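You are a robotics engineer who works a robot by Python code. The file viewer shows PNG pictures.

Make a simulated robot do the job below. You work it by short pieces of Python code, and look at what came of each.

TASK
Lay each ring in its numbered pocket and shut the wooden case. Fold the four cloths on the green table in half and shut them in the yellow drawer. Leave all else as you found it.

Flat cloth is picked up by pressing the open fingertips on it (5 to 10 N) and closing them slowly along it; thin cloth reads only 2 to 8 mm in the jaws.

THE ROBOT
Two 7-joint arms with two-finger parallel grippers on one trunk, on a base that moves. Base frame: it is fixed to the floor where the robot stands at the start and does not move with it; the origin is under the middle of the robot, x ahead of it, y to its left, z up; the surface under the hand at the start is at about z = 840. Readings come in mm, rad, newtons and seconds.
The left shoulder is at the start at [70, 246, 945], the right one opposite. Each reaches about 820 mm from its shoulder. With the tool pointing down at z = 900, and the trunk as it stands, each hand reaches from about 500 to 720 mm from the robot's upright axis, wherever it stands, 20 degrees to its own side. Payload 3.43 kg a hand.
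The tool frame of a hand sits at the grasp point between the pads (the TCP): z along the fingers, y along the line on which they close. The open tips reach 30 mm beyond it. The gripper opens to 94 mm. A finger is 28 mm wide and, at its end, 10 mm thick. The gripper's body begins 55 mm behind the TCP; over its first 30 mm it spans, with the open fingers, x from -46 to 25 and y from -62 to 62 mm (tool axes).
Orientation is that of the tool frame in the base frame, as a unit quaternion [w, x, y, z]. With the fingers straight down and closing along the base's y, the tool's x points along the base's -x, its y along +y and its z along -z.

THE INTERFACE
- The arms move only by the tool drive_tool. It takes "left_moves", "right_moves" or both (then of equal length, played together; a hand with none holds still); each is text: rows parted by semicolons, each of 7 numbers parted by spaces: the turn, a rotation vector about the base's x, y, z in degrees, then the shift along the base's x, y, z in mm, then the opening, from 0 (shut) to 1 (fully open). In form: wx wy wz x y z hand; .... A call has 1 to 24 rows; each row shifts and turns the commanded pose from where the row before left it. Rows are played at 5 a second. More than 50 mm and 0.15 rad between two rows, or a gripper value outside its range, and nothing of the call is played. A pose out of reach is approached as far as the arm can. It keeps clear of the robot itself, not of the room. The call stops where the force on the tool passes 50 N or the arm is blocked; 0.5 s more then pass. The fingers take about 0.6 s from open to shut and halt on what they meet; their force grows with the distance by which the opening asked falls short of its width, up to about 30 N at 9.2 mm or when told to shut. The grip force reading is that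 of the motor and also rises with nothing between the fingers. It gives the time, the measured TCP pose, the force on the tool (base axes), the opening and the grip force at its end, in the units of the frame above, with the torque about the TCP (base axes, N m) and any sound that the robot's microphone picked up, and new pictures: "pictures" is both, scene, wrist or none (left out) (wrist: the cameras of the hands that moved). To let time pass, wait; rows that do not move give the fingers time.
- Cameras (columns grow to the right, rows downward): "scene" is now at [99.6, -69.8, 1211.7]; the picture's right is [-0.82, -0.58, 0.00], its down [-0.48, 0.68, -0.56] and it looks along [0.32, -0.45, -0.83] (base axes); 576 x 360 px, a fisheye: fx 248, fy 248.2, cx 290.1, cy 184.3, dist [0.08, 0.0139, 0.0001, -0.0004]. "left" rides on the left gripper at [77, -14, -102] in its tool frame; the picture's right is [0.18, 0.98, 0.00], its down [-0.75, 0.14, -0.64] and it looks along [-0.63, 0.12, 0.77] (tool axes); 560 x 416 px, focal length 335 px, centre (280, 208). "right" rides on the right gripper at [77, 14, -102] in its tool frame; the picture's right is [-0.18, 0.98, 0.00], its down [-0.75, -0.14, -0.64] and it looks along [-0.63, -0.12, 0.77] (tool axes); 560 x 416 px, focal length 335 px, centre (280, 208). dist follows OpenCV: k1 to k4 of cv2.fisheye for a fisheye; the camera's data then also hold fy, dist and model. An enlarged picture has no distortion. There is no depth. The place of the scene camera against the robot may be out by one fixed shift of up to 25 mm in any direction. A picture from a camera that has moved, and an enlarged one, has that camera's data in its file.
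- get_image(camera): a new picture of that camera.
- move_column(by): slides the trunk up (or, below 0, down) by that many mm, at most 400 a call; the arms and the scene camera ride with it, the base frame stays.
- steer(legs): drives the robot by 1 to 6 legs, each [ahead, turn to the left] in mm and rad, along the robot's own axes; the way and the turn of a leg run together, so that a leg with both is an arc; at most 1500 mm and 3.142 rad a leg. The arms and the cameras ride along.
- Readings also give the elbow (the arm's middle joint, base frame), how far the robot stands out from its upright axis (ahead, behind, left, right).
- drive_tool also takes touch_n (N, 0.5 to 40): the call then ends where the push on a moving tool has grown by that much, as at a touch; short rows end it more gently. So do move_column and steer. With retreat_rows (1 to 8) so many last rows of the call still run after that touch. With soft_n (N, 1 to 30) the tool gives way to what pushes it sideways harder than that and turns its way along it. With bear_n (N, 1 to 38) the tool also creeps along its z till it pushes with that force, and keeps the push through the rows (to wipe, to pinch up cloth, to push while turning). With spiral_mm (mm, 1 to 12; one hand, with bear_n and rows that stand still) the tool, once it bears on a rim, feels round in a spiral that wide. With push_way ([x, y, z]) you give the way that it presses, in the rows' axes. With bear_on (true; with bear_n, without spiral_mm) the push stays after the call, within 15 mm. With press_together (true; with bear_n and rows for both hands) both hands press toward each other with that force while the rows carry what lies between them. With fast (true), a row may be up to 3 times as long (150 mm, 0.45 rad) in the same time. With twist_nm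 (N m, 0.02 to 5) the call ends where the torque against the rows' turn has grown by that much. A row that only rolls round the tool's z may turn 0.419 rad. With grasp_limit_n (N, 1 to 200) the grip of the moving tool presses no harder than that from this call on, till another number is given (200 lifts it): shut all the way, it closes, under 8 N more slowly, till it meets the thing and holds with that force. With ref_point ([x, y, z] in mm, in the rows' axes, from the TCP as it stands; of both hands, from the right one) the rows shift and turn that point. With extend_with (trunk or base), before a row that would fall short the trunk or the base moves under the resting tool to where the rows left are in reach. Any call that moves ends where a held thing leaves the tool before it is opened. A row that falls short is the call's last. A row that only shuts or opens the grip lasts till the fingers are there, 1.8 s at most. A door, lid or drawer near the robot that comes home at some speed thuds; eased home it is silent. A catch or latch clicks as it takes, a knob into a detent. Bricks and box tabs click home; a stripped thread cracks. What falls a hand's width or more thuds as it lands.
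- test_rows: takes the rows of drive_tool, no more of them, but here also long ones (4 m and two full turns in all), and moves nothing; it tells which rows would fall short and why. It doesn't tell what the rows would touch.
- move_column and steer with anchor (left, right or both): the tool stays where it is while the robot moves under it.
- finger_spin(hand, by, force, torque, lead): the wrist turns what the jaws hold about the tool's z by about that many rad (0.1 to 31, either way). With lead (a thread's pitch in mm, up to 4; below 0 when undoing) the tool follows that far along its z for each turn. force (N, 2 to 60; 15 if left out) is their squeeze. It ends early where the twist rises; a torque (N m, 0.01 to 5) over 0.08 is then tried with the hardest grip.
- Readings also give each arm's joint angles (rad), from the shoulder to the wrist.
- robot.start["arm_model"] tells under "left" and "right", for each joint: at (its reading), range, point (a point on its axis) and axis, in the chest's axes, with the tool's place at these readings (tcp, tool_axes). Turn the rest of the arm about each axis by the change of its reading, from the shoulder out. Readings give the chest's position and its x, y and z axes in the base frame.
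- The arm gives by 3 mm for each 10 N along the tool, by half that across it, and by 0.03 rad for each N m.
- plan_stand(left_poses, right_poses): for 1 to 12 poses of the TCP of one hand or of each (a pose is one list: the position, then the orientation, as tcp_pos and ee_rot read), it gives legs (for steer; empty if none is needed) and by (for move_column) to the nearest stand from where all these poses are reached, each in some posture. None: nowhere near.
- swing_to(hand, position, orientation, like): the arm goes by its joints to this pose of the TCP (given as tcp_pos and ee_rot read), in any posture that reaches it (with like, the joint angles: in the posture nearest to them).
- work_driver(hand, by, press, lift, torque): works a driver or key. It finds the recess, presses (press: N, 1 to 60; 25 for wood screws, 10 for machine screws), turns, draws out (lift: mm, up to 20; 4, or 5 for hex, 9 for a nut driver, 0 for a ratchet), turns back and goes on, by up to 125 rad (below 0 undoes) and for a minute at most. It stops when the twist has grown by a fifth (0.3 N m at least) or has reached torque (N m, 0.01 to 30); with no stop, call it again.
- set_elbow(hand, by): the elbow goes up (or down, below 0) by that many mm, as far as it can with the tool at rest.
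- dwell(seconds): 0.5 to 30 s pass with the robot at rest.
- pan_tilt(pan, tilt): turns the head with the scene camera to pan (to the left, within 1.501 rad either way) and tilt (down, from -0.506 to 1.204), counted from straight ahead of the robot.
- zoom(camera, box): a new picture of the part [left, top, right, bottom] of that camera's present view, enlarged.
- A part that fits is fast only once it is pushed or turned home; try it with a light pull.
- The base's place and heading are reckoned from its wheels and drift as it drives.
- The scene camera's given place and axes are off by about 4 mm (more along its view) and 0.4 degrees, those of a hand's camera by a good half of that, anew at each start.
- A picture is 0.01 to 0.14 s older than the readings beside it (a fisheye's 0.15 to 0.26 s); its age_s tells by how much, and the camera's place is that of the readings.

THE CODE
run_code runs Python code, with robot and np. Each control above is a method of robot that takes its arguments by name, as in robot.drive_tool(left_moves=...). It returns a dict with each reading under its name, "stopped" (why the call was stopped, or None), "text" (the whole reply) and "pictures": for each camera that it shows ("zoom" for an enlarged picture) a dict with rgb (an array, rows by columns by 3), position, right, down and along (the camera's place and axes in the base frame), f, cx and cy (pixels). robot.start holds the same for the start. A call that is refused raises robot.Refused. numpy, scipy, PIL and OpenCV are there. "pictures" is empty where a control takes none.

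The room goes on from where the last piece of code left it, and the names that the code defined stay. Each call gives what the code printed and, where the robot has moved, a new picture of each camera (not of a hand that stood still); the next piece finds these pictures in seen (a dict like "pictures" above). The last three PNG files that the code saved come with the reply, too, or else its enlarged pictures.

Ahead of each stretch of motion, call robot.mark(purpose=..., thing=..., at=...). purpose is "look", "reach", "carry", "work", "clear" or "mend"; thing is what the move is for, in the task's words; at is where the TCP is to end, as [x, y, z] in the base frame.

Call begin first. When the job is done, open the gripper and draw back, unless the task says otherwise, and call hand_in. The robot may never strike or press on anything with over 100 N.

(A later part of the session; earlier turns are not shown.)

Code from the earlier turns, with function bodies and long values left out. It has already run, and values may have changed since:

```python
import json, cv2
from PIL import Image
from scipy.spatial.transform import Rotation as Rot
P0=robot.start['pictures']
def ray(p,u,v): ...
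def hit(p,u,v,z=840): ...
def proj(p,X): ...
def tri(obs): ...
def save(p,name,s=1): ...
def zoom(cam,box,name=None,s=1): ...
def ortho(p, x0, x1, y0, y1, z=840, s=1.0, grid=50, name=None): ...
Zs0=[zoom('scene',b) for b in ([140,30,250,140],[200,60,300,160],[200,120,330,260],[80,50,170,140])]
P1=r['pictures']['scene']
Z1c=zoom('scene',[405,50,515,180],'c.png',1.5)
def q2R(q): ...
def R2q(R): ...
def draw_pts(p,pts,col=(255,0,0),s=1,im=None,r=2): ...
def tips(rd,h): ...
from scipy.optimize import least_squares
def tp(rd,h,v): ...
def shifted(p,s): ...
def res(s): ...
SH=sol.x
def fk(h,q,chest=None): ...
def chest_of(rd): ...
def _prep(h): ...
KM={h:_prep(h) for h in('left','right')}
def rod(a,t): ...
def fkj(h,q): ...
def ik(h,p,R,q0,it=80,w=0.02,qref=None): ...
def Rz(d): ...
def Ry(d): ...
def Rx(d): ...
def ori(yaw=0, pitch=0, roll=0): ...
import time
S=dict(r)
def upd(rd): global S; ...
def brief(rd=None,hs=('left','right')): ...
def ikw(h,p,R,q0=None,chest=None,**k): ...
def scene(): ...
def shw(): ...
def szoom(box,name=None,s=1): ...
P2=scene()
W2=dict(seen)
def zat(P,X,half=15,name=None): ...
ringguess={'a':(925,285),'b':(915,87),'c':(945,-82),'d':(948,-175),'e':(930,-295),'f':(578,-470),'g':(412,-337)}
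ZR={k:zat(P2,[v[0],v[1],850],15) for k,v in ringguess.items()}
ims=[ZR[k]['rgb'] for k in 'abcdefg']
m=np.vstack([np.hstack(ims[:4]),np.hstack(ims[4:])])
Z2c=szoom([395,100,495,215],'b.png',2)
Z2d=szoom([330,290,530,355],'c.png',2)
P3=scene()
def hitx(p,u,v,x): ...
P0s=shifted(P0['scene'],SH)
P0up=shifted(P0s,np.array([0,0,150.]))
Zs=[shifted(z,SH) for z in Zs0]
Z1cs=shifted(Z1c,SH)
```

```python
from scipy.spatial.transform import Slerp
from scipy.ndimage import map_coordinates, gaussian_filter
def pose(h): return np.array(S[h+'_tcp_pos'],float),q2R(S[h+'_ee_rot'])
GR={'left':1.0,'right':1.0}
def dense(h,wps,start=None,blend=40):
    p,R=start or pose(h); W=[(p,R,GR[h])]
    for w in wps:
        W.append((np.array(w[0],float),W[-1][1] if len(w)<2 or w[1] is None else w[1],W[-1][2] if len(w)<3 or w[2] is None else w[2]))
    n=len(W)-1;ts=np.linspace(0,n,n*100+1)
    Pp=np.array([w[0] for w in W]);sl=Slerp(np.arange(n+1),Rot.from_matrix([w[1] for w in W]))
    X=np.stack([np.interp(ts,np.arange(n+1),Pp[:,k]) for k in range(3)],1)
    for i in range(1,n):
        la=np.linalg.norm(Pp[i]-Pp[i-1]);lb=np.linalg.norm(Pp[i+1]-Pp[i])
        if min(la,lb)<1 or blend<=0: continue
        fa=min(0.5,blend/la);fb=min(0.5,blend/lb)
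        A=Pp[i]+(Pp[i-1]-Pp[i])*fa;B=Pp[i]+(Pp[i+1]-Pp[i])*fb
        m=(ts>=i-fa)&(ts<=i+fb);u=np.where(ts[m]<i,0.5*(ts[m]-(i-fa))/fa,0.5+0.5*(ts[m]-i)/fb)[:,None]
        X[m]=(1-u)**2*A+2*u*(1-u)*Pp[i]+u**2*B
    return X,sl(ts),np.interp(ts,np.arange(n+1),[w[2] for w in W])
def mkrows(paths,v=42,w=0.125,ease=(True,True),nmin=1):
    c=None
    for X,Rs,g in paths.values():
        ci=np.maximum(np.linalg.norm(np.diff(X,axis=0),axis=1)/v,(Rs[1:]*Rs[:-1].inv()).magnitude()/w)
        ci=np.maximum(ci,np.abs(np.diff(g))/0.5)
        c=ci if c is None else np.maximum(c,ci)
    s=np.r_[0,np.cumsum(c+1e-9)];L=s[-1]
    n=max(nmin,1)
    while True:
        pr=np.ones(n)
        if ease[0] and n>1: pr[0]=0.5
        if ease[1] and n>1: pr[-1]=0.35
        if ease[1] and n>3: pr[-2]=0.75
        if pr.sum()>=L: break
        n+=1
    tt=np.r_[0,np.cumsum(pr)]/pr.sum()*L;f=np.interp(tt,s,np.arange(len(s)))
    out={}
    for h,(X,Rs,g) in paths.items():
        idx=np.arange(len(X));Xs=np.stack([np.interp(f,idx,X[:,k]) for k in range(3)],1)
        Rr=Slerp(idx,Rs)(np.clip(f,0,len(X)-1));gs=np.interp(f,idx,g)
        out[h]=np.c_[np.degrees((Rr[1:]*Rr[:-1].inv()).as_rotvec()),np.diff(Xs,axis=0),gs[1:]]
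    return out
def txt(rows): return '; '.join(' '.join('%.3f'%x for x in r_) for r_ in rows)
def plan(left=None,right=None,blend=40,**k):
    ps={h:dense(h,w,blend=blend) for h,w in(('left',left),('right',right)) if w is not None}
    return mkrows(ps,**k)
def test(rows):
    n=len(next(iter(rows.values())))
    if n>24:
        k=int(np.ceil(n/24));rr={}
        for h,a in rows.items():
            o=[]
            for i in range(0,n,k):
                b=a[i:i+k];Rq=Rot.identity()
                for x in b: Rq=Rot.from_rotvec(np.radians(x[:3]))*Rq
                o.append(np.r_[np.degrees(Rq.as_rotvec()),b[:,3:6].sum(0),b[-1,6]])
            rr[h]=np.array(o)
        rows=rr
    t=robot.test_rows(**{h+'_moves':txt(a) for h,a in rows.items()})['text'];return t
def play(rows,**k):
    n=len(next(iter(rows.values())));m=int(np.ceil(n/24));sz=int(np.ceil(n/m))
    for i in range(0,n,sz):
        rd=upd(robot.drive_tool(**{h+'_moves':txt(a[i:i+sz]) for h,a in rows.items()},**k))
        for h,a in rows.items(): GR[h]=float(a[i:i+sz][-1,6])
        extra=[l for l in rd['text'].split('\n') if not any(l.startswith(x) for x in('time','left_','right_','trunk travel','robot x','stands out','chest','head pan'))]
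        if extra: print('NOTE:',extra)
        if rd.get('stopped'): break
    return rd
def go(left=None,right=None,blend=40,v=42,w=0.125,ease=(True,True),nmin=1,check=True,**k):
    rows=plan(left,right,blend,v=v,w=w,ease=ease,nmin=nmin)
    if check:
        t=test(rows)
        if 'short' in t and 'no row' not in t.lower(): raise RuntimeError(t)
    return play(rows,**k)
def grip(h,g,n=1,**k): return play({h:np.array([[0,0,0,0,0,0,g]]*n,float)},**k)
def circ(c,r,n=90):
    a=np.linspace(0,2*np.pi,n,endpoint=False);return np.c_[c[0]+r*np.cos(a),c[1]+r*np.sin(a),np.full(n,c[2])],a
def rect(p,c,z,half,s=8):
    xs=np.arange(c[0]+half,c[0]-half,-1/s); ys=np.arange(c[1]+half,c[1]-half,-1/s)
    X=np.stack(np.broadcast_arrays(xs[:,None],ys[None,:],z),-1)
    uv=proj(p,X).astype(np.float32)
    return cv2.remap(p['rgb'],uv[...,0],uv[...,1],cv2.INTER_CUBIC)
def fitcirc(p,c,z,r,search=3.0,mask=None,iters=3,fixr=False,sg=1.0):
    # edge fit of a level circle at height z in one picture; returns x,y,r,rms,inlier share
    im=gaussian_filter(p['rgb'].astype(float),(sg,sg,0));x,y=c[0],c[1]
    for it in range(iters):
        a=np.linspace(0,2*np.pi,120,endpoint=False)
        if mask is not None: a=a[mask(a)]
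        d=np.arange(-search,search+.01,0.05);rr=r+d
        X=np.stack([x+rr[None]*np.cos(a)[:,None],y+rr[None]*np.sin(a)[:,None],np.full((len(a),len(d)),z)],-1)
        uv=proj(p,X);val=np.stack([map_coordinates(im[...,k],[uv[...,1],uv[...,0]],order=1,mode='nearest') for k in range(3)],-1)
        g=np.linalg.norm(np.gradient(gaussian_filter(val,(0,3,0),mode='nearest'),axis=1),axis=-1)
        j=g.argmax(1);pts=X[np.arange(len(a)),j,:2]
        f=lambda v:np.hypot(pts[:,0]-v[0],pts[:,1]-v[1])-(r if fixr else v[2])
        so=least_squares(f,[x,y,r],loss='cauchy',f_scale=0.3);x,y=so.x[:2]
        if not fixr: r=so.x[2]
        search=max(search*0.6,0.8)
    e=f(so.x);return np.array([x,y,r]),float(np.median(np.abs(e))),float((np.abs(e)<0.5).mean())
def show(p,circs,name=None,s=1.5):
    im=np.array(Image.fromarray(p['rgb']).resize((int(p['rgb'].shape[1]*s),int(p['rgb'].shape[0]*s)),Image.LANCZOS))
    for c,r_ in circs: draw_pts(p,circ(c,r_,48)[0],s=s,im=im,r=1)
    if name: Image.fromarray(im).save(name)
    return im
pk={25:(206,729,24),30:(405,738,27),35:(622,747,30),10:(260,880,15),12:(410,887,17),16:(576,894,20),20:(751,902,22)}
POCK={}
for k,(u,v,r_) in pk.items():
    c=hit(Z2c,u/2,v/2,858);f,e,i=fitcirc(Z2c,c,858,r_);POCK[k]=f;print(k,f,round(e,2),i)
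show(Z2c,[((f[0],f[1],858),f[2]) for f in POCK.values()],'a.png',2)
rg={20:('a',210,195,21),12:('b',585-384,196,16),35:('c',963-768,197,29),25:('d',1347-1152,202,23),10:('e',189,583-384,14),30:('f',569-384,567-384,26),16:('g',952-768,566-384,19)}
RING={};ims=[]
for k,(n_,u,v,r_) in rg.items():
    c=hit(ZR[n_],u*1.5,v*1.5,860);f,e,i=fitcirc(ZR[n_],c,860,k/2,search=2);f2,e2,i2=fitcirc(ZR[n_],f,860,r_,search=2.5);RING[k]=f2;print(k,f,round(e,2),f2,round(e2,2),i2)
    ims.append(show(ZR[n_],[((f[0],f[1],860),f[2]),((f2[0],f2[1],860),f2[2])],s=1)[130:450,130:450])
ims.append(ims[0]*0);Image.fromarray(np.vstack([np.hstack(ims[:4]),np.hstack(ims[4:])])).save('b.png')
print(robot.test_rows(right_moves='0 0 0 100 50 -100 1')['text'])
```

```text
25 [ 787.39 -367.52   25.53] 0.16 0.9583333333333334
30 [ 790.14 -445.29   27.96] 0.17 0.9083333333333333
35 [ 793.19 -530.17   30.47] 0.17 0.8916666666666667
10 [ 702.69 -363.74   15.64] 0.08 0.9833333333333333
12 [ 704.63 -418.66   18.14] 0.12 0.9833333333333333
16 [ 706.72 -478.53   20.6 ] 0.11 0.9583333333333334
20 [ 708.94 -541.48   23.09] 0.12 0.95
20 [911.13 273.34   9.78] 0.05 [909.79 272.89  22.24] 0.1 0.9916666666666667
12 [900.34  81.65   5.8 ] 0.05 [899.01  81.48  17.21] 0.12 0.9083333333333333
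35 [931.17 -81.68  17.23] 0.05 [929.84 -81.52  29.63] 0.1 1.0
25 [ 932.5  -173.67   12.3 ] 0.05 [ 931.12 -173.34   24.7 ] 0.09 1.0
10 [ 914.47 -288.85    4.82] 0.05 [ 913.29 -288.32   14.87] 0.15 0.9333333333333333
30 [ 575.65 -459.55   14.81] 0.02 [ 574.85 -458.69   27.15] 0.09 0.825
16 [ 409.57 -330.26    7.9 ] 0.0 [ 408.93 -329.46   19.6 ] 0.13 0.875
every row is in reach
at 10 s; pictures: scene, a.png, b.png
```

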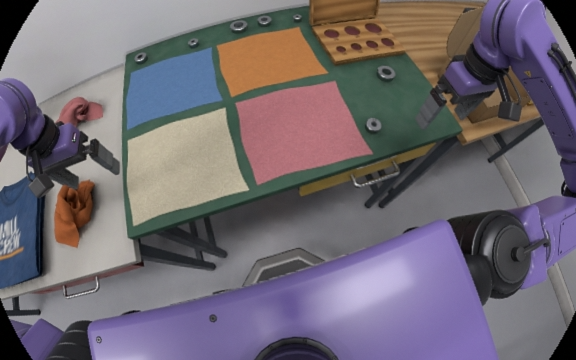

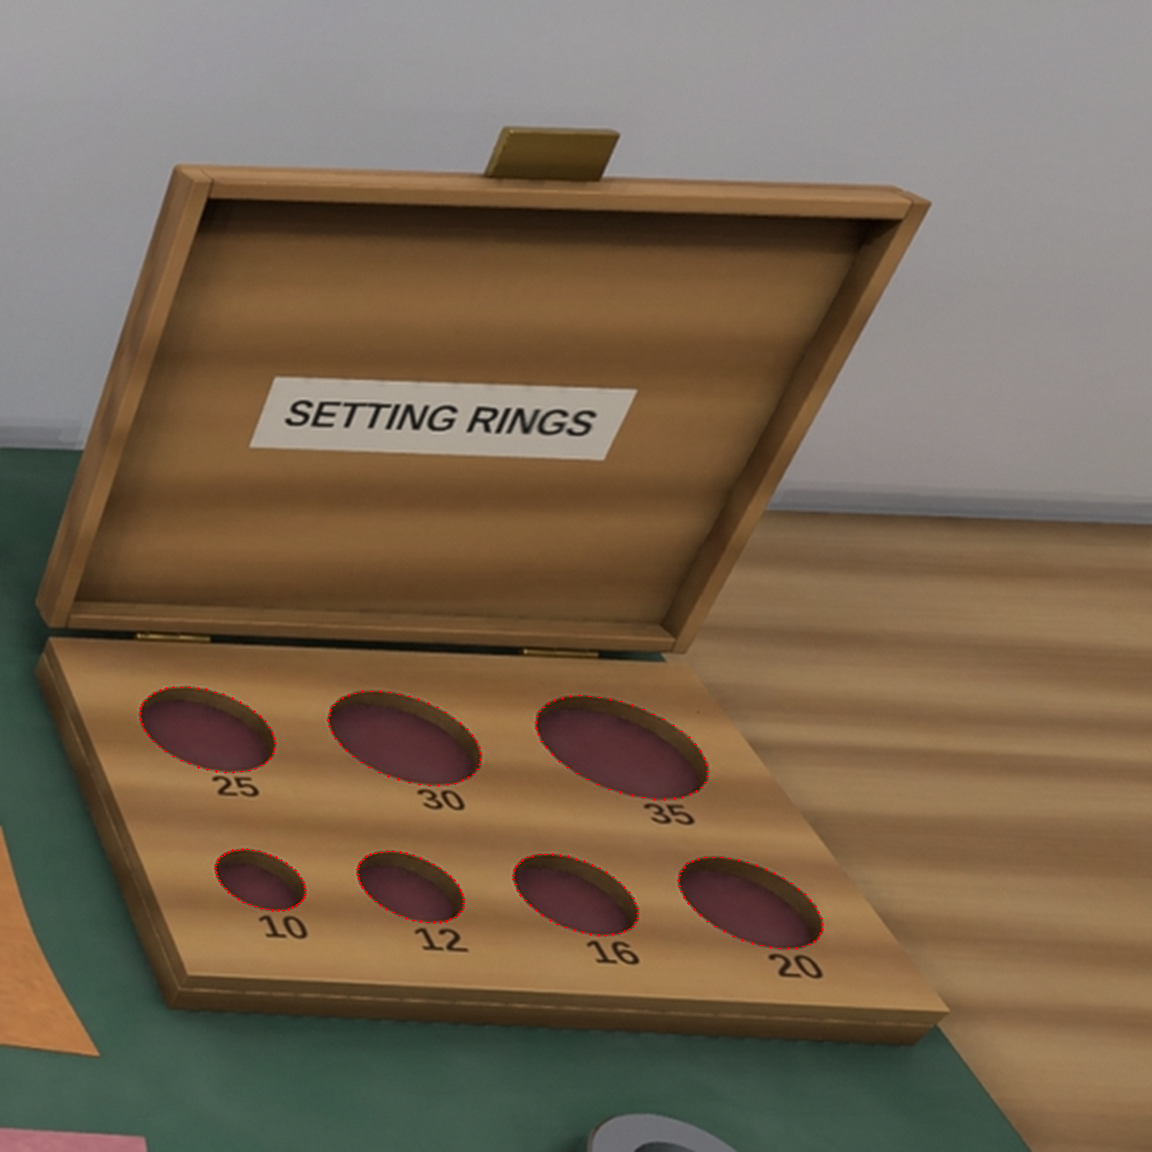

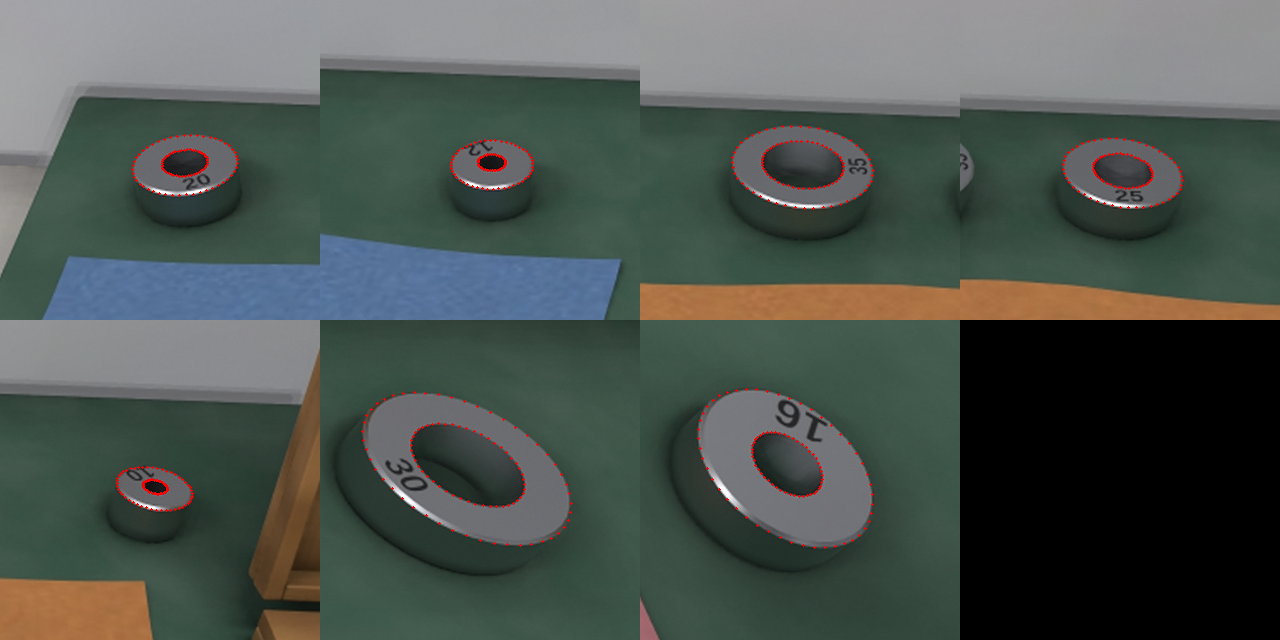

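```python
def wz(h,X,half=60,name=None):
    p=robot.get_image(camera=h)['pictures'][h];u,v=proj(p,X)
    u=np.clip(u,half,560-half);v=np.clip(v,half,416-half)
    z=dict(zoom(h,[u-half,v-half,u+half,v+half],name));z['tool']=pose(h);z['h']=h;return z
OB={}
OB['r16']=[wz('right',[409,-330,860],48)]
robot.mark(purpose='reach',thing='ring 16',at=[409,-330,883])
go(right=[([385,-338,975],ori(0),0.8),([409,-330,925],None,0.7)])
brief(hs=['right'])
OB['r16'].append(wz('right',[409,-330,860],70))
for z in (856,860,864):
    for o in OB['r16']:
        print(z,fitcirc(o,[409,-330],z,8,search=7,iters=5))
save(OB['r16'][0],'a.png');save(OB['r16'][1],'b.png')
```

```text
NOTE: ["right joints allow a turn about the tool's z of: [1.571, -4.363]"]
right [ 409.2 -329.9  925.7] z [ 0.  0. -1.] y [0. 1. 0.] w 65.6 gf 0.1 F [-0.2, 0.0, 0.3] q [ 1.6   1.43  1.6   2.15 -0.88 -1.98  1.38]
base [1.7, 3.6, 0.001] chest [1.1, -1.0, 1095.3] t 12.1 []
856 (array([ 411.23, -329.73,    7.92]), 0.006432864438369101, 1.0)
856 (array([ 412.9 , -329.49,    8.  ]), 0.008581186738176871, 1.0)
860 (array([ 408.64, -330.28,    7.81]), 0.006432857269635939, 1.0)
860 (array([ 411.08, -329.15,    7.81]), 0.008210424776418979, 1.0)
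864 (array([ 406.04, -330.84,    7.7 ]), 0.007048679011909531, 1.0)
864 (array([ 409.25, -328.81,    7.63]), 0.008888536825570004, 1.0)
at 12 s; pictures: scene, right, a.png, b.png
```

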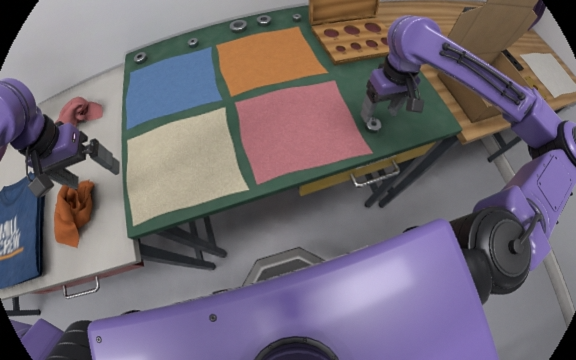

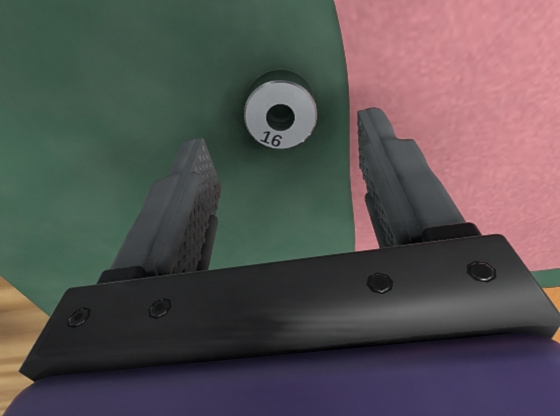

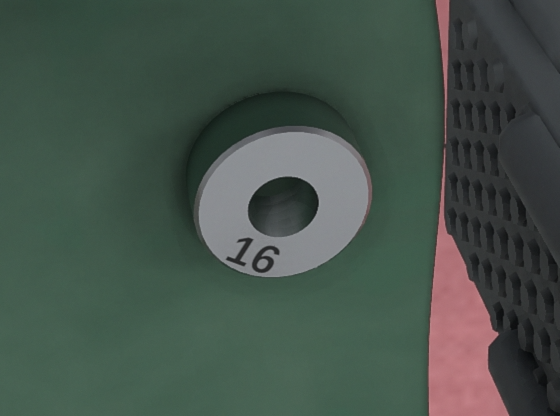

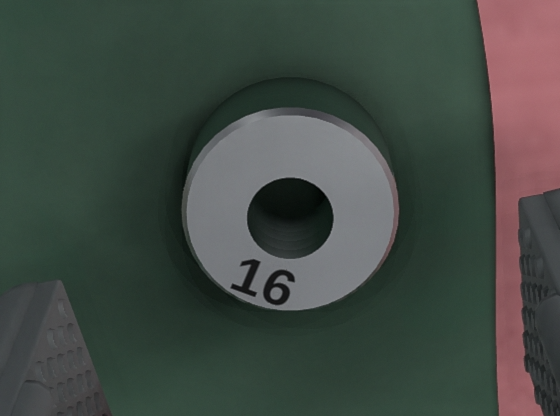

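```python
o=OB['r16'][1]
near=lambda a:np.abs(((a-np.pi+np.pi)%(2*np.pi))-np.pi)<0.7
for z in (834,836,838,840):
    print(z,fitcirc(o,[412.9,-329.5],z,20,search=1.5,mask=near,fixr=True))
# pocket floor: far arc of the floor circle
f=POCK[35]
far=lambda a:np.abs(((a+0.69+np.pi)%(2*np.pi))-np.pi)<0.9
for z in (848,850,852):
    print('floor',z,fitcirc(Z2c,f,z,f[2],search=2.5,mask=far,fixr=True),f)
zl=zoom('right',[160,120,250,210]);zr=zoom('right',[330,90,420,180])
def tipsw(h,dy=(0,10)):
    p,R=pose(h);w=S[h+'_grip_width']/2
    return [p+R@np.array([x,sy*(w+d),z]) for x in(-14,0,14) for sy in(-1,1) for d in dy for z in(30,20)]
Image.fromarray(draw_pts(zl,tipsw('right'),s=2,r=3)).save('a.png')
Image.fromarray(draw_pts(zr,tipsw('right'),s=2,r=3)).save('b.png')
u,v=proj(P3,S['right_tcp_pos']);zs=szoom([u-25,v-20,u+25,v+30]);Image.fromarray(draw_pts(zs,tipsw('right'),s=2,r=3)).save('c.png')
```

```text
834 (array([ 414.09, -329.8 ,   20.  ]), 0.04819440298402711, 1.0)
836 (array([ 413.49, -329.67,   20.  ]), 0.03247004202535919, 0.9629629629629629)
838 (array([ 412.88, -329.57,   20.  ]), 0.02208391199378923, 1.0)
840 (array([ 412.28, -329.43,   20.  ]), 0.016355938950702864, 1.0)
floor 848 (array([ 795.07, -529.82,   30.47]), 0.34747314788700123, 0.7142857142857143) [ 793.19 -530.17   30.47]
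floor 850 (array([ 793.41, -531.41,   30.47]), 0.2824192068750939, 0.7428571428571429) [ 793.19 -530.17   30.47]
floor 852 (array([ 790.35, -529.58,   30.47]), 0.34977993648186256, 0.6857142857142857) [ 793.19 -530.17   30.47]
at 12 s; pictures: a.png, b.png, c.png
```

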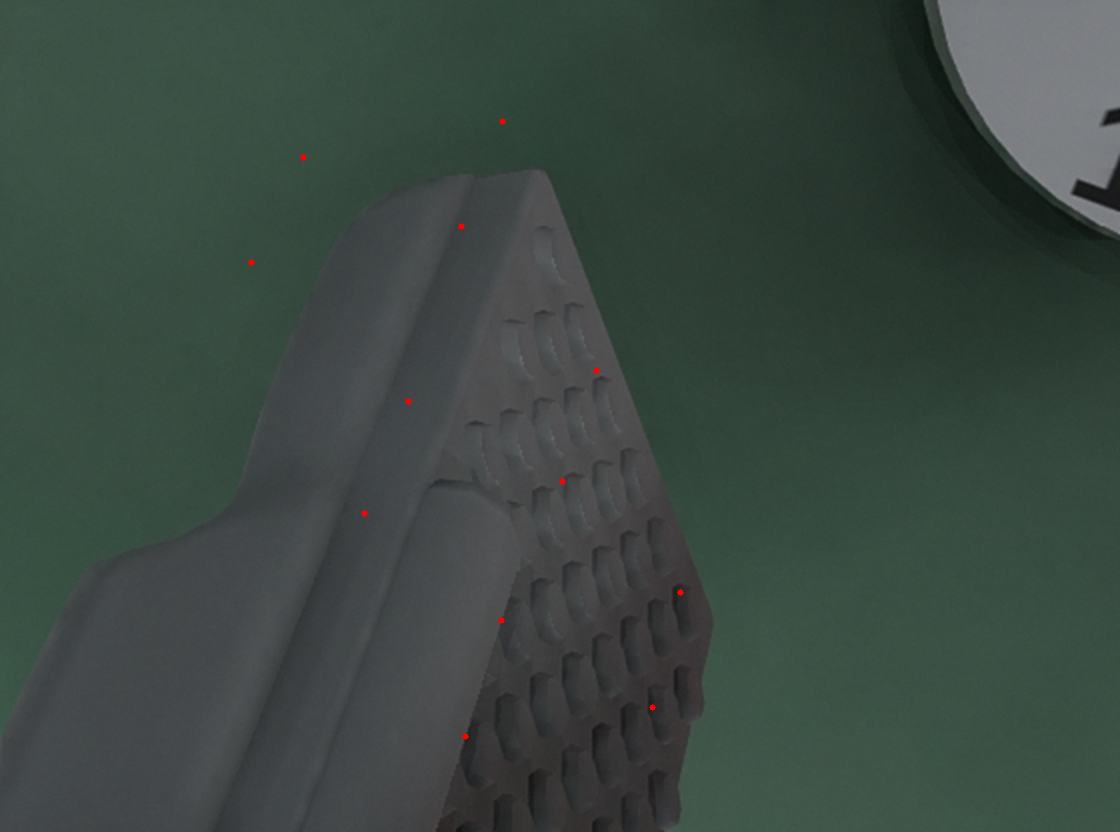

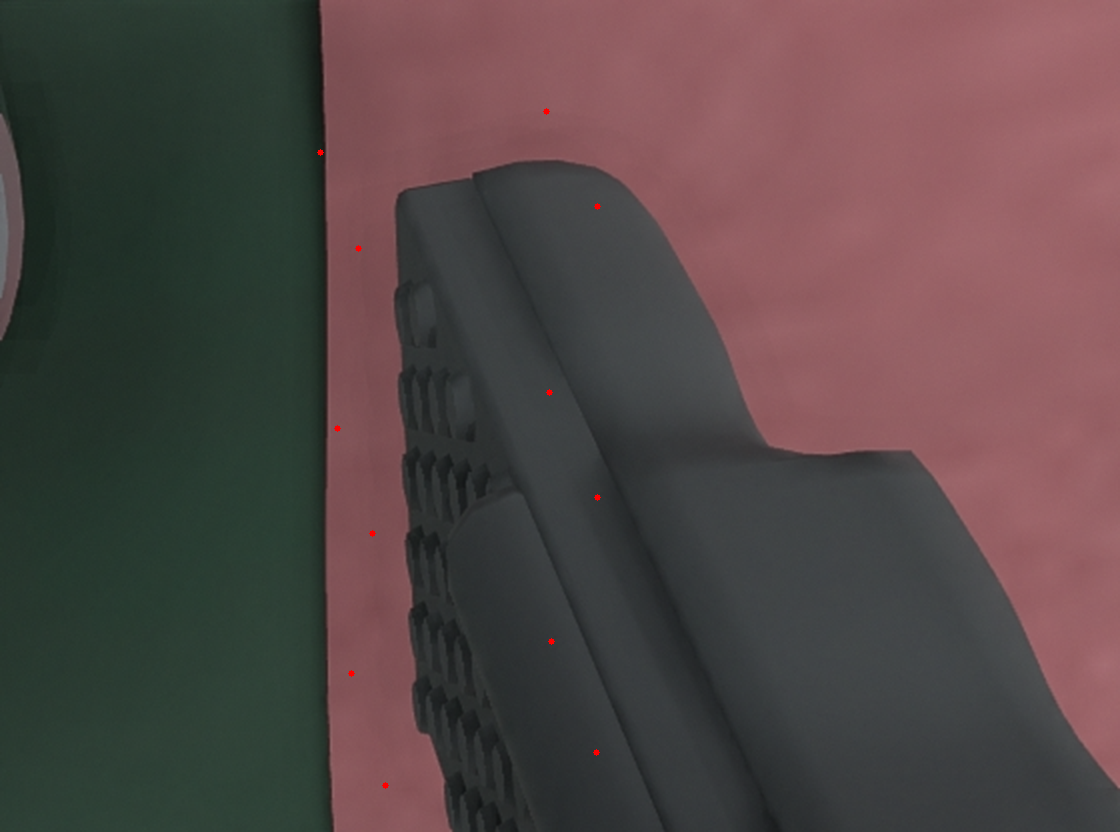

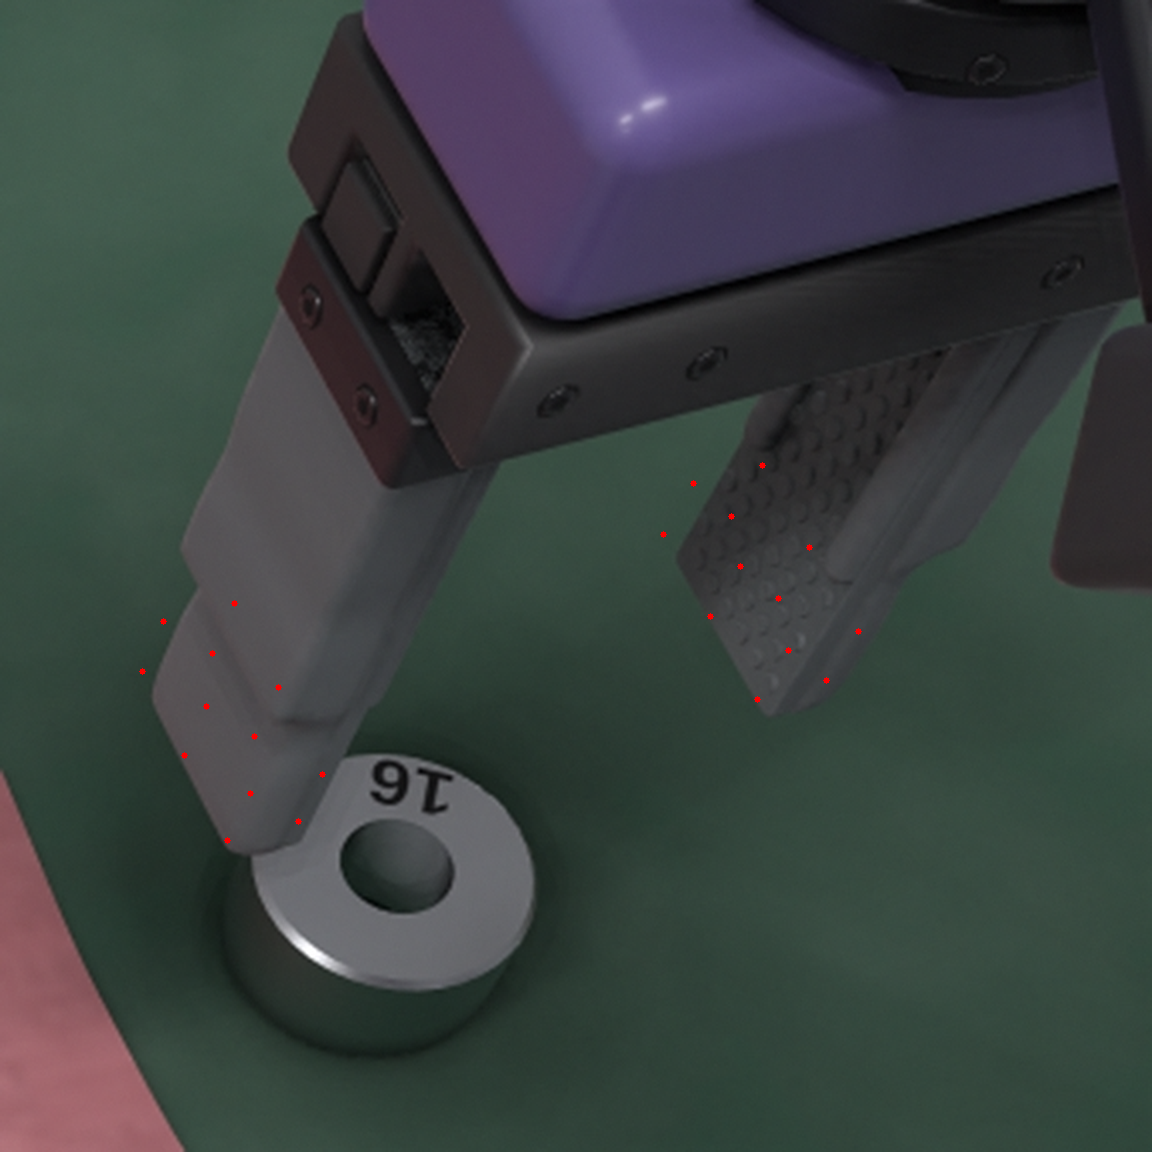

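```python
go(right=[([411,-332,877],ori(0),0.6)],v=25)
OB['r16'].append(wz('right',[411,-332,856],80))
brief(hs=['right'])
grip('right',0.0)
brief(hs=['right'])
OB['r16'].append(wz('right',[411,-332,856],80,'a.png'))
for z in (854,856,858):
    for o in OB['r16'][1:]:
        print(z,fitcirc(o,[412,-329.5],z,8,search=4,iters=5))
```

```text
NOTE: ["right joints allow a turn about the tool's z of: [1.745, -4.189]"]
right [ 411.8 -331.5  876.4] z [-0.  0. -1.] y [ 0.  1. -0.] w 56.7 gf 0.0 F [-0.7, 0.2, -0.5] q [ 1.53  1.43  1.53  2.14 -1.05 -1.82  1.29]
base [1.7, 3.6, 0.001] chest [1.2, -1.0, 1095.3] t 13.6 []
NOTE: ["right joints allow a turn about the tool's z of: [1.745, -4.189]"]
right [ 411.9 -331.5  876.5] z [-0.  0. -1.] y [ 0.  1. -0.] w 39.4 gf 29.8 F [-0.9, -0.3, 0.3] q [ 1.53  1.43  1.53  2.14 -1.05 -1.82  1.29]
base [1.7, 3.6, 0.001] chest [1.1, -1.0, 1095.3] t 14.6 []
854 (array([ 413.81, -329.65,    8.09]), 0.002593823229138259, 1.0)
854 (array([ 412.94, -330.48,    8.11]), 0.002595059148571721, 1.0)
854 (array([ 412.96, -330.49,    8.12]), 0.003098336523551737, 1.0)
856 (array([ 412.9 , -329.48,    8.  ]), 0.002593821938952523, 1.0)
856 (array([ 411.69, -330.27,    7.98]), 0.002347763965110161, 1.0)
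856 (array([ 411.72, -330.28,    7.99]), 0.0033882326012015795, 1.0)
858 (array([ 411.99, -329.31,    7.91]), 0.002593820598821406, 1.0)
858 (array([ 410.45, -330.06,    7.85]), 0.0028331077681031935, 1.0)
858 (array([ 410.47, -330.07,    7.86]), 0.0037387869004676944, 1.0)
at 15 s; pictures: scene, right, a.png
```

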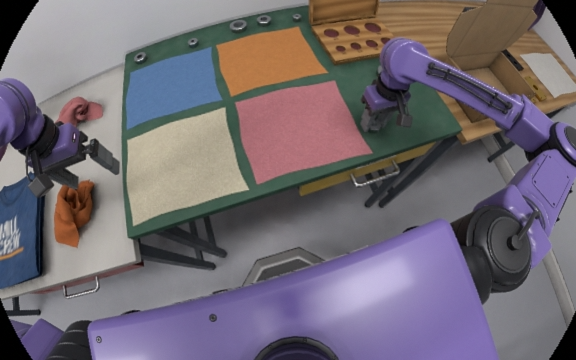

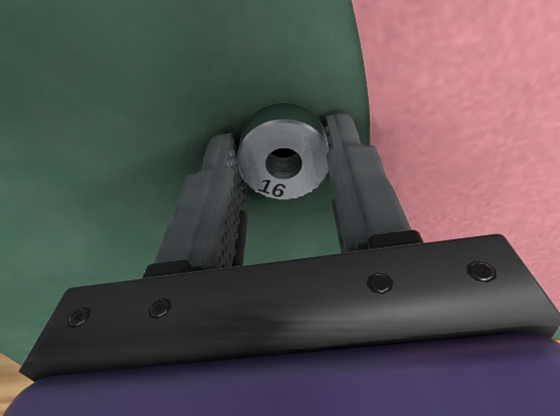

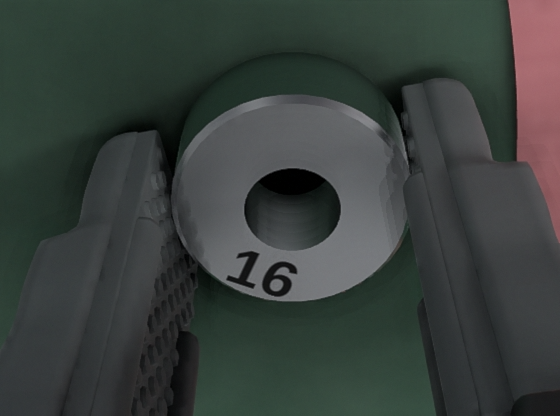

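```python
def chest_at(x,y,hd,z): return np.array([x,y,z],float),Rz(hd)
qn=np.array([1.8,0.9,1.3,1.5,-0.85,-1.8,1.3])
def rep(ch,items,h='right'):
    for n,p,R in items:
        q,e,pts=ikw(h,p,R,q0=qn,chest=ch,it=50);print(n,q,round(e,1),'elbow',pts[3].round(0))
items=[('p16',[707,-478,890],ori(0)),('r30',[575,-459,877],ori(0)),('p30',[790,-445,890],ori(0,15)),('p35',[793,-530,890],ori(-10,15)),('p25',[787,-367,890],ori(0,15)),
('r35',[926,-81,877],ori(0,15)),('r25',[927,-173,877],ori(0,15)),('r12',[899,81,877],ori(20,0)),('r20',[905,270,877],ori(35,20)),('p20',[709,-541,890],ori(-30,20)),('r10',[913,-275,877],ori(-85,35)),('r10b',[913,-275,877],ori(-70,35)),('p10',[703,-363,890],ori(-50,35)),('tab',[880,-445,1075],ori(0,40)),('tab2',[640,-450,885],ori(0,40))]
rep(chest_at(150,0,48,1095),items)
robot.mark(purpose='carry',thing='ring 16',at=[440,-340,975])
go(right=[([413,-332,910],None,0),([440,-340,975],None,0)])
brief(hs=['right'])
robot.mark(purpose='look',thing='room for turning the base',at=S['right_tcp_pos'])
upd(robot.pan_tilt(pan=0.0,tilt=0.8));P4=scene();Z4=szoom([190,300,390,360],'a.png',1.5)
upd(robot.pan_tilt(pan=1.5,tilt=0.8));P5=scene();save(P5,'b.png',2)
```

```text
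p16 [ 1.75  2.51  1.55  1.54 -1.04 -2.03  0.53] 0.0 elbow [ 381. -401. 1057.]
r30 [ 2.08  2.55  1.68  2.22 -0.9  -2.56  0.84] 404.6 elbow [ 387. -384.  989.]
p30 [ 1.87  2.42  1.52  1.54 -1.25 -1.74  0.47] 0.0 elbow [ 411. -396. 1034.]
p35 [ 1.96  2.34  1.58  1.21 -1.33 -1.79  0.41] 0.0 elbow [ 439. -389. 1027.]
p25 [ 1.79  2.44  1.48  1.78 -1.26 -1.68  0.69] 0.0 elbow [ 404. -399. 1049.]
r35 [ 1.83  1.58  1.22  1.49 -1.3  -1.53  1.23] 0.0 elbow [ 613. -286. 1092.]
r25 [ 1.86  1.76  1.25  1.47 -1.31 -1.55  1.04] 0.0 elbow [ 579. -324. 1078.]
r12 [ 1.76  1.08  1.19  1.16 -0.89 -1.7   1.05] 0.0 elbow [ 667. -157. 1115.]
r20 [ 1.63  0.68  1.31  0.92 -1.2  -1.3   0.85] 0.0 elbow [ 661.  -40. 1101.]
p20 [ 2.3   2.55  1.72  1.6  -1.6  -2.07  0.79] 84.4 elbow [ 405. -363.  949.]
r10 [ 1.91  1.65  1.09  1.32 -1.41 -2.07  2.71] 0.0 elbow [ 600. -302. 1083.]
r10b [ 1.9   1.76  1.13  1.47 -1.59 -1.94  2.44] 0.0 elbow [ 579. -324. 1074.]
p10 [ 1.15  2.55  1.48  2.33 -1.83 -1.25  2.01] 88.1 elbow [ 381. -390. 1183.]
tab [ 2.16  2.15  1.86  1.39 -1.43 -1.88  0.46] 0.0 elbow [ 494. -372. 1027.]
tab2 [ 2.95  2.55  2.05  2.45 -1.2  -2.58  0.3 ] 485.3 elbow [ 479. -278.  877.]
NOTE: ["right joints allow a turn about the tool's z of: [1.571, -4.712]"]
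right [ 440.5 -340.   975. ] z [-0.  0. -1.] y [0. 1. 0.] w 39.4 gf 29.6 F [-0.2, 0.3, -1.1] q [ 1.69  1.34  1.65  2.   -0.71 -2.16  1.42]
base [1.7, 3.6, 0.001] chest [0.8, -0.2, 1093.7] t 16.1 []
at 19 s; pictures: scene, right, a.png, b.png
```

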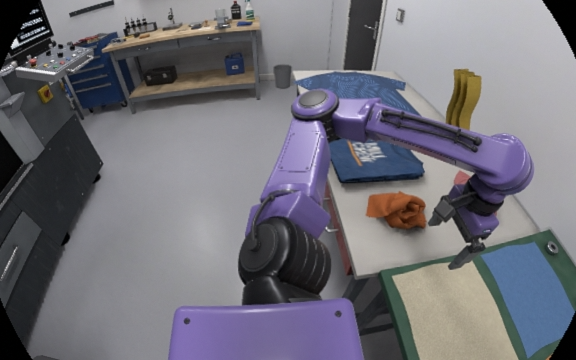

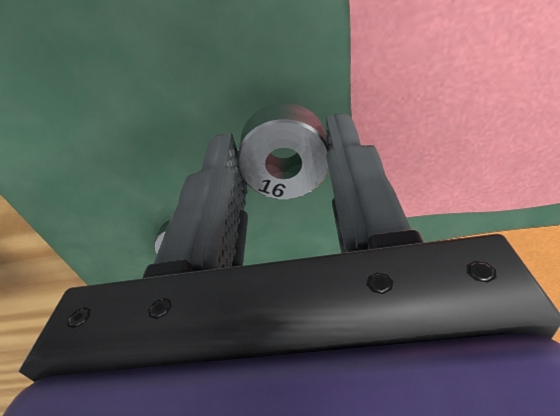

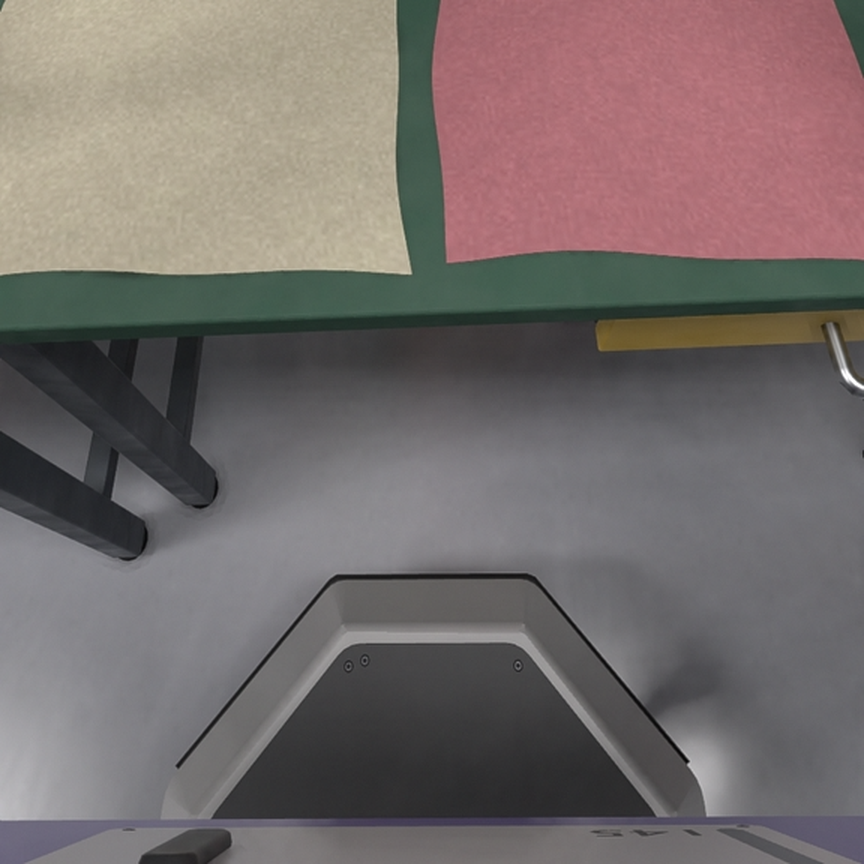

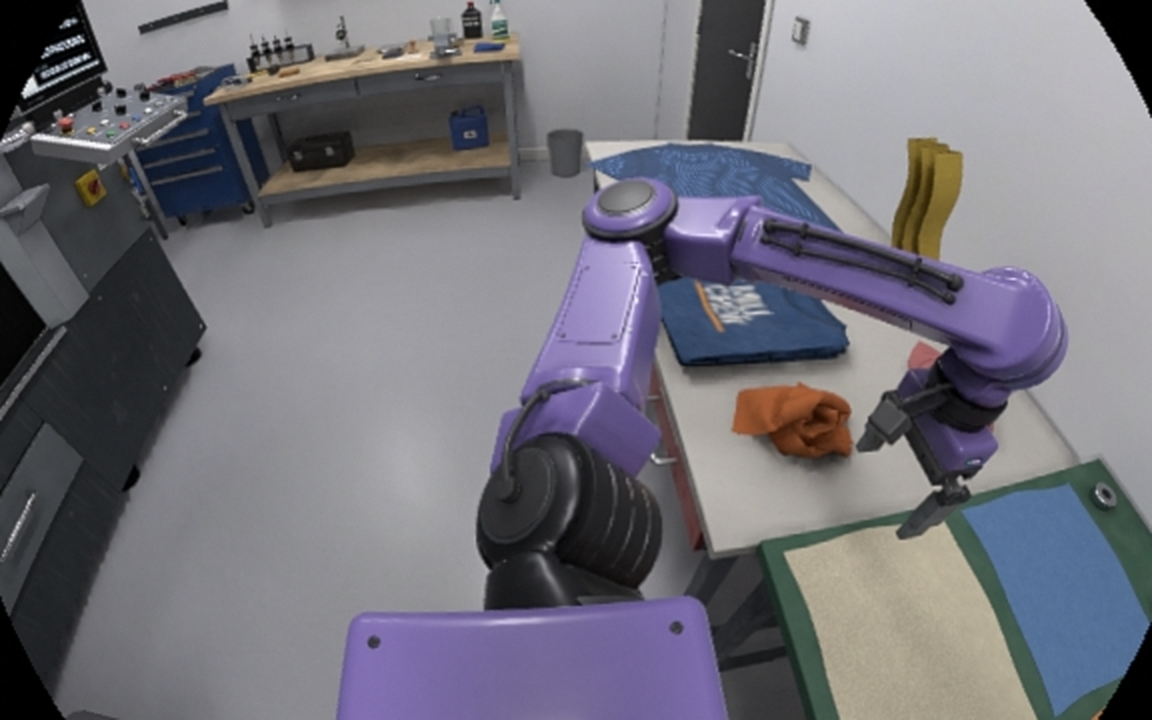

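```python
def margin(h,q):
    rg=KM[h][5];m=np.minimum(q-rg[:,0],rg[:,1]-q);m[3]=min(q[3]-0.35,rg[3,1]-q[3]);return m.min()
def best(ch,p,cands,h='right'):
    b=(-9,None,None)
    for c in cands:
        q,e,pts=ikw(h,p,ori(*c),q0=qn,chest=ch,it=30)
        m=margin(h,q) if e<1 else -e/100
        if m>b[0]: b=(m,c,q)
    return b
t0=time.time()
for hd,bx in((28,165),(34,165),(40,165)):
  for cz in(1095,1170):
    ch=chest_at(bx,0,hd,cz);out=[]
    for n,p,c in [('p16',[707,-478,890],[(0,0),(-30,0)]),('r30',[575,-459,877],[(0,0),(-30,0),(-60,15)]),('p30',[790,-445,890],[(0,0)]),('r35',[926,-81,877],[(0,15)]),('p35',[793,-530,890],[(-10,15)]),
       ('r12',[899,81,877],[(20,10)]),('p12',[705,-419,890],[(-30,10),(0,10)]),('r20',[898,265,877],[(38,25),(38,30)]),('p20',[705,-530,890],[(-30,30),(-60,30),(0,30)]),('r10',[913,-275,877],[(-80,35)]),('p10',[703,-350,890],[(-80,35),(-100,35)]),('tab',[880,-445,1075],[(0,40)]),('tab2',[640,-450,885],[(0,40),(0,20)])]:
        m,c,q=best(ch,p,c);out.append('%s %.2f %s'%(n,m,c))
    print(hd,cz,' | '.join(out))
print(time.time()-t0)
```

```text
28 1095 p16 0.49 (-30, 0) | r30 0.03 (-30, 0) | p30 0.79 (0, 0) | r35 0.87 (0, 15) | p35 0.63 (-10, 15) | r12 0.58 (20, 10) | p12 0.41 (-30, 10) | r20 0.09 (38, 30) | p20 0.31 (-60, 30) | r10 0.39 (-80, 35) | p10 -0.08 (-80, 35) | tab 0.78 (0, 40) | tab2 0.02 (0, 20)
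28 1170 p16 0.51 (0, 0) | r30 0.10 (-30, 0) | p30 0.83 (0, 0) | r35 0.81 (0, 15) | p35 0.66 (-10, 15) | r12 0.50 (20, 10) | p12 0.43 (-30, 10) | r20 -0.15 (38, 30) | p20 0.35 (-60, 30) | r10 0.42 (-80, 35) | p10 0.05 (-80, 35) | tab 0.69 (0, 40) | tab2 0.10 (0, 20)
34 1095 p16 0.33 (-30, 0) | r30 -1.06 (-30, 0) | p30 0.61 (0, 0) | r35 1.00 (0, 15) | p35 0.47 (-10, 15) | r12 0.78 (20, 10) | p12 0.23 (-30, 10) | r20 0.48 (38, 30) | p20 0.14 (-60, 30) | r10 0.34 (-80, 35) | p10 0.06 (-80, 35) | tab 0.63 (0, 40) | tab2 -1.20 (0, 20)
34 1170 p16 0.34 (-30, 0) | r30 -0.24 (-30, 0) | p30 0.64 (0, 0) | r35 0.94 (0, 15) | p35 0.48 (-10, 15) | r12 0.71 (20, 10) | p12 0.26 (-30, 10) | r20 0.35 (38, 30) | p20 0.19 (-60, 30) | r10 0.38 (-80, 35) | p10 0.11 (-80, 35) | tab 0.53 (0, 40) | tab2 -0.22 (0, 20)
40 1095 p16 0.18 (-30, 0) | r30 -2.48 (-30, 0) | p30 0.45 (0, 0) | r35 1.05 (0, 15) | p35 0.33 (-10, 15) | r12 0.93 (20, 10) | p12 0.06 (-30, 10) | r20 0.70 (38, 30) | p20 -0.30 (-60, 30) | r10 0.32 (-80, 35) | p10 0.15 (-80, 35) | tab 0.51 (0, 40) | tab2 -2.88 (0, 20)
40 1170 p16 0.19 (-30, 0) | r30 -0.67 (-60, 15) | p30 0.46 (0, 0) | r35 1.05 (0, 15) | p35 0.33 (-10, 15) | r12 0.87 (20, 10) | p12 0.10 (-30, 10) | r20 0.61 (38, 30) | p20 0.06 (-60, 30) | r10 0.36 (-80, 35) | p10 0.18 (-80, 35) | tab 0.38 (0, 40) | tab2 -0.77 (0, 20)
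4.083754301071167
at 19 s; pictures: none, as the robot has not moved
```

```python
robot.mark(purpose='carry',thing='ring 16',at=[600,-340,975])
upd(robot.pan_tilt(pan=-0.45,tilt=0.85))
upd(robot.steer(legs=[[160,0]]))
print(S['text']);P6=scene();save(P6,'s.png',2)
ortho(P6,200,1050,-700,550,s=1.1,name='o.png');
```

```text
time: 23.2
left_tcp_pos: [557.3, 299.7, 1011.8]
left_ee_rot: [-0.001, 0.002, 1.0, 0.0]
left_wrist_force: [0.0, 0.2, -0.9]
left_ft_torque: [0.01, -0.04, -0.02]
left_grip_width: 94.0
left_grasp_force: 0.1
left_joint angles: [2.22, 1.325, 1.21, 2.149, -0.56, -2.128, 1.546]
left_elbow: [314.7, 519.4, 1144.7]
right_tcp_pos: [596.8, -340.5, 976.1]
right_ee_rot: [0.0, 0.001, 1.0, 0.0]
right_wrist_force: [-0.8, -1.7, -1.3]
right_ft_torque: [0.02, -0.05, -0.02]
right_grip_width: 39.4
right_grasp_force: 29.7
right_joint angles: [1.691, 1.342, 1.648, 2.005, -0.71, -2.157, 1.426]
right_elbow: [321.7, -522.4, 1108.0]
trunk travel left (down, up): [-674.0, 166.0]
robot x, y, heading: [159.0, 1.3, 0.001]
stands out: [488.0, 272.0, 591.0, 589.0]
chest position: [156.6, -2.0, 1093.4]
chest axes: [[1.0, -0.0011, 0.0025], [0.0011, 1.0, 0.0001], [-0.0025, -0.0001, 1.0]]
head pan, tilt: [-0.45, 0.852]
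at 23 s; pictures: scene, right, left, s.png, o.png
```

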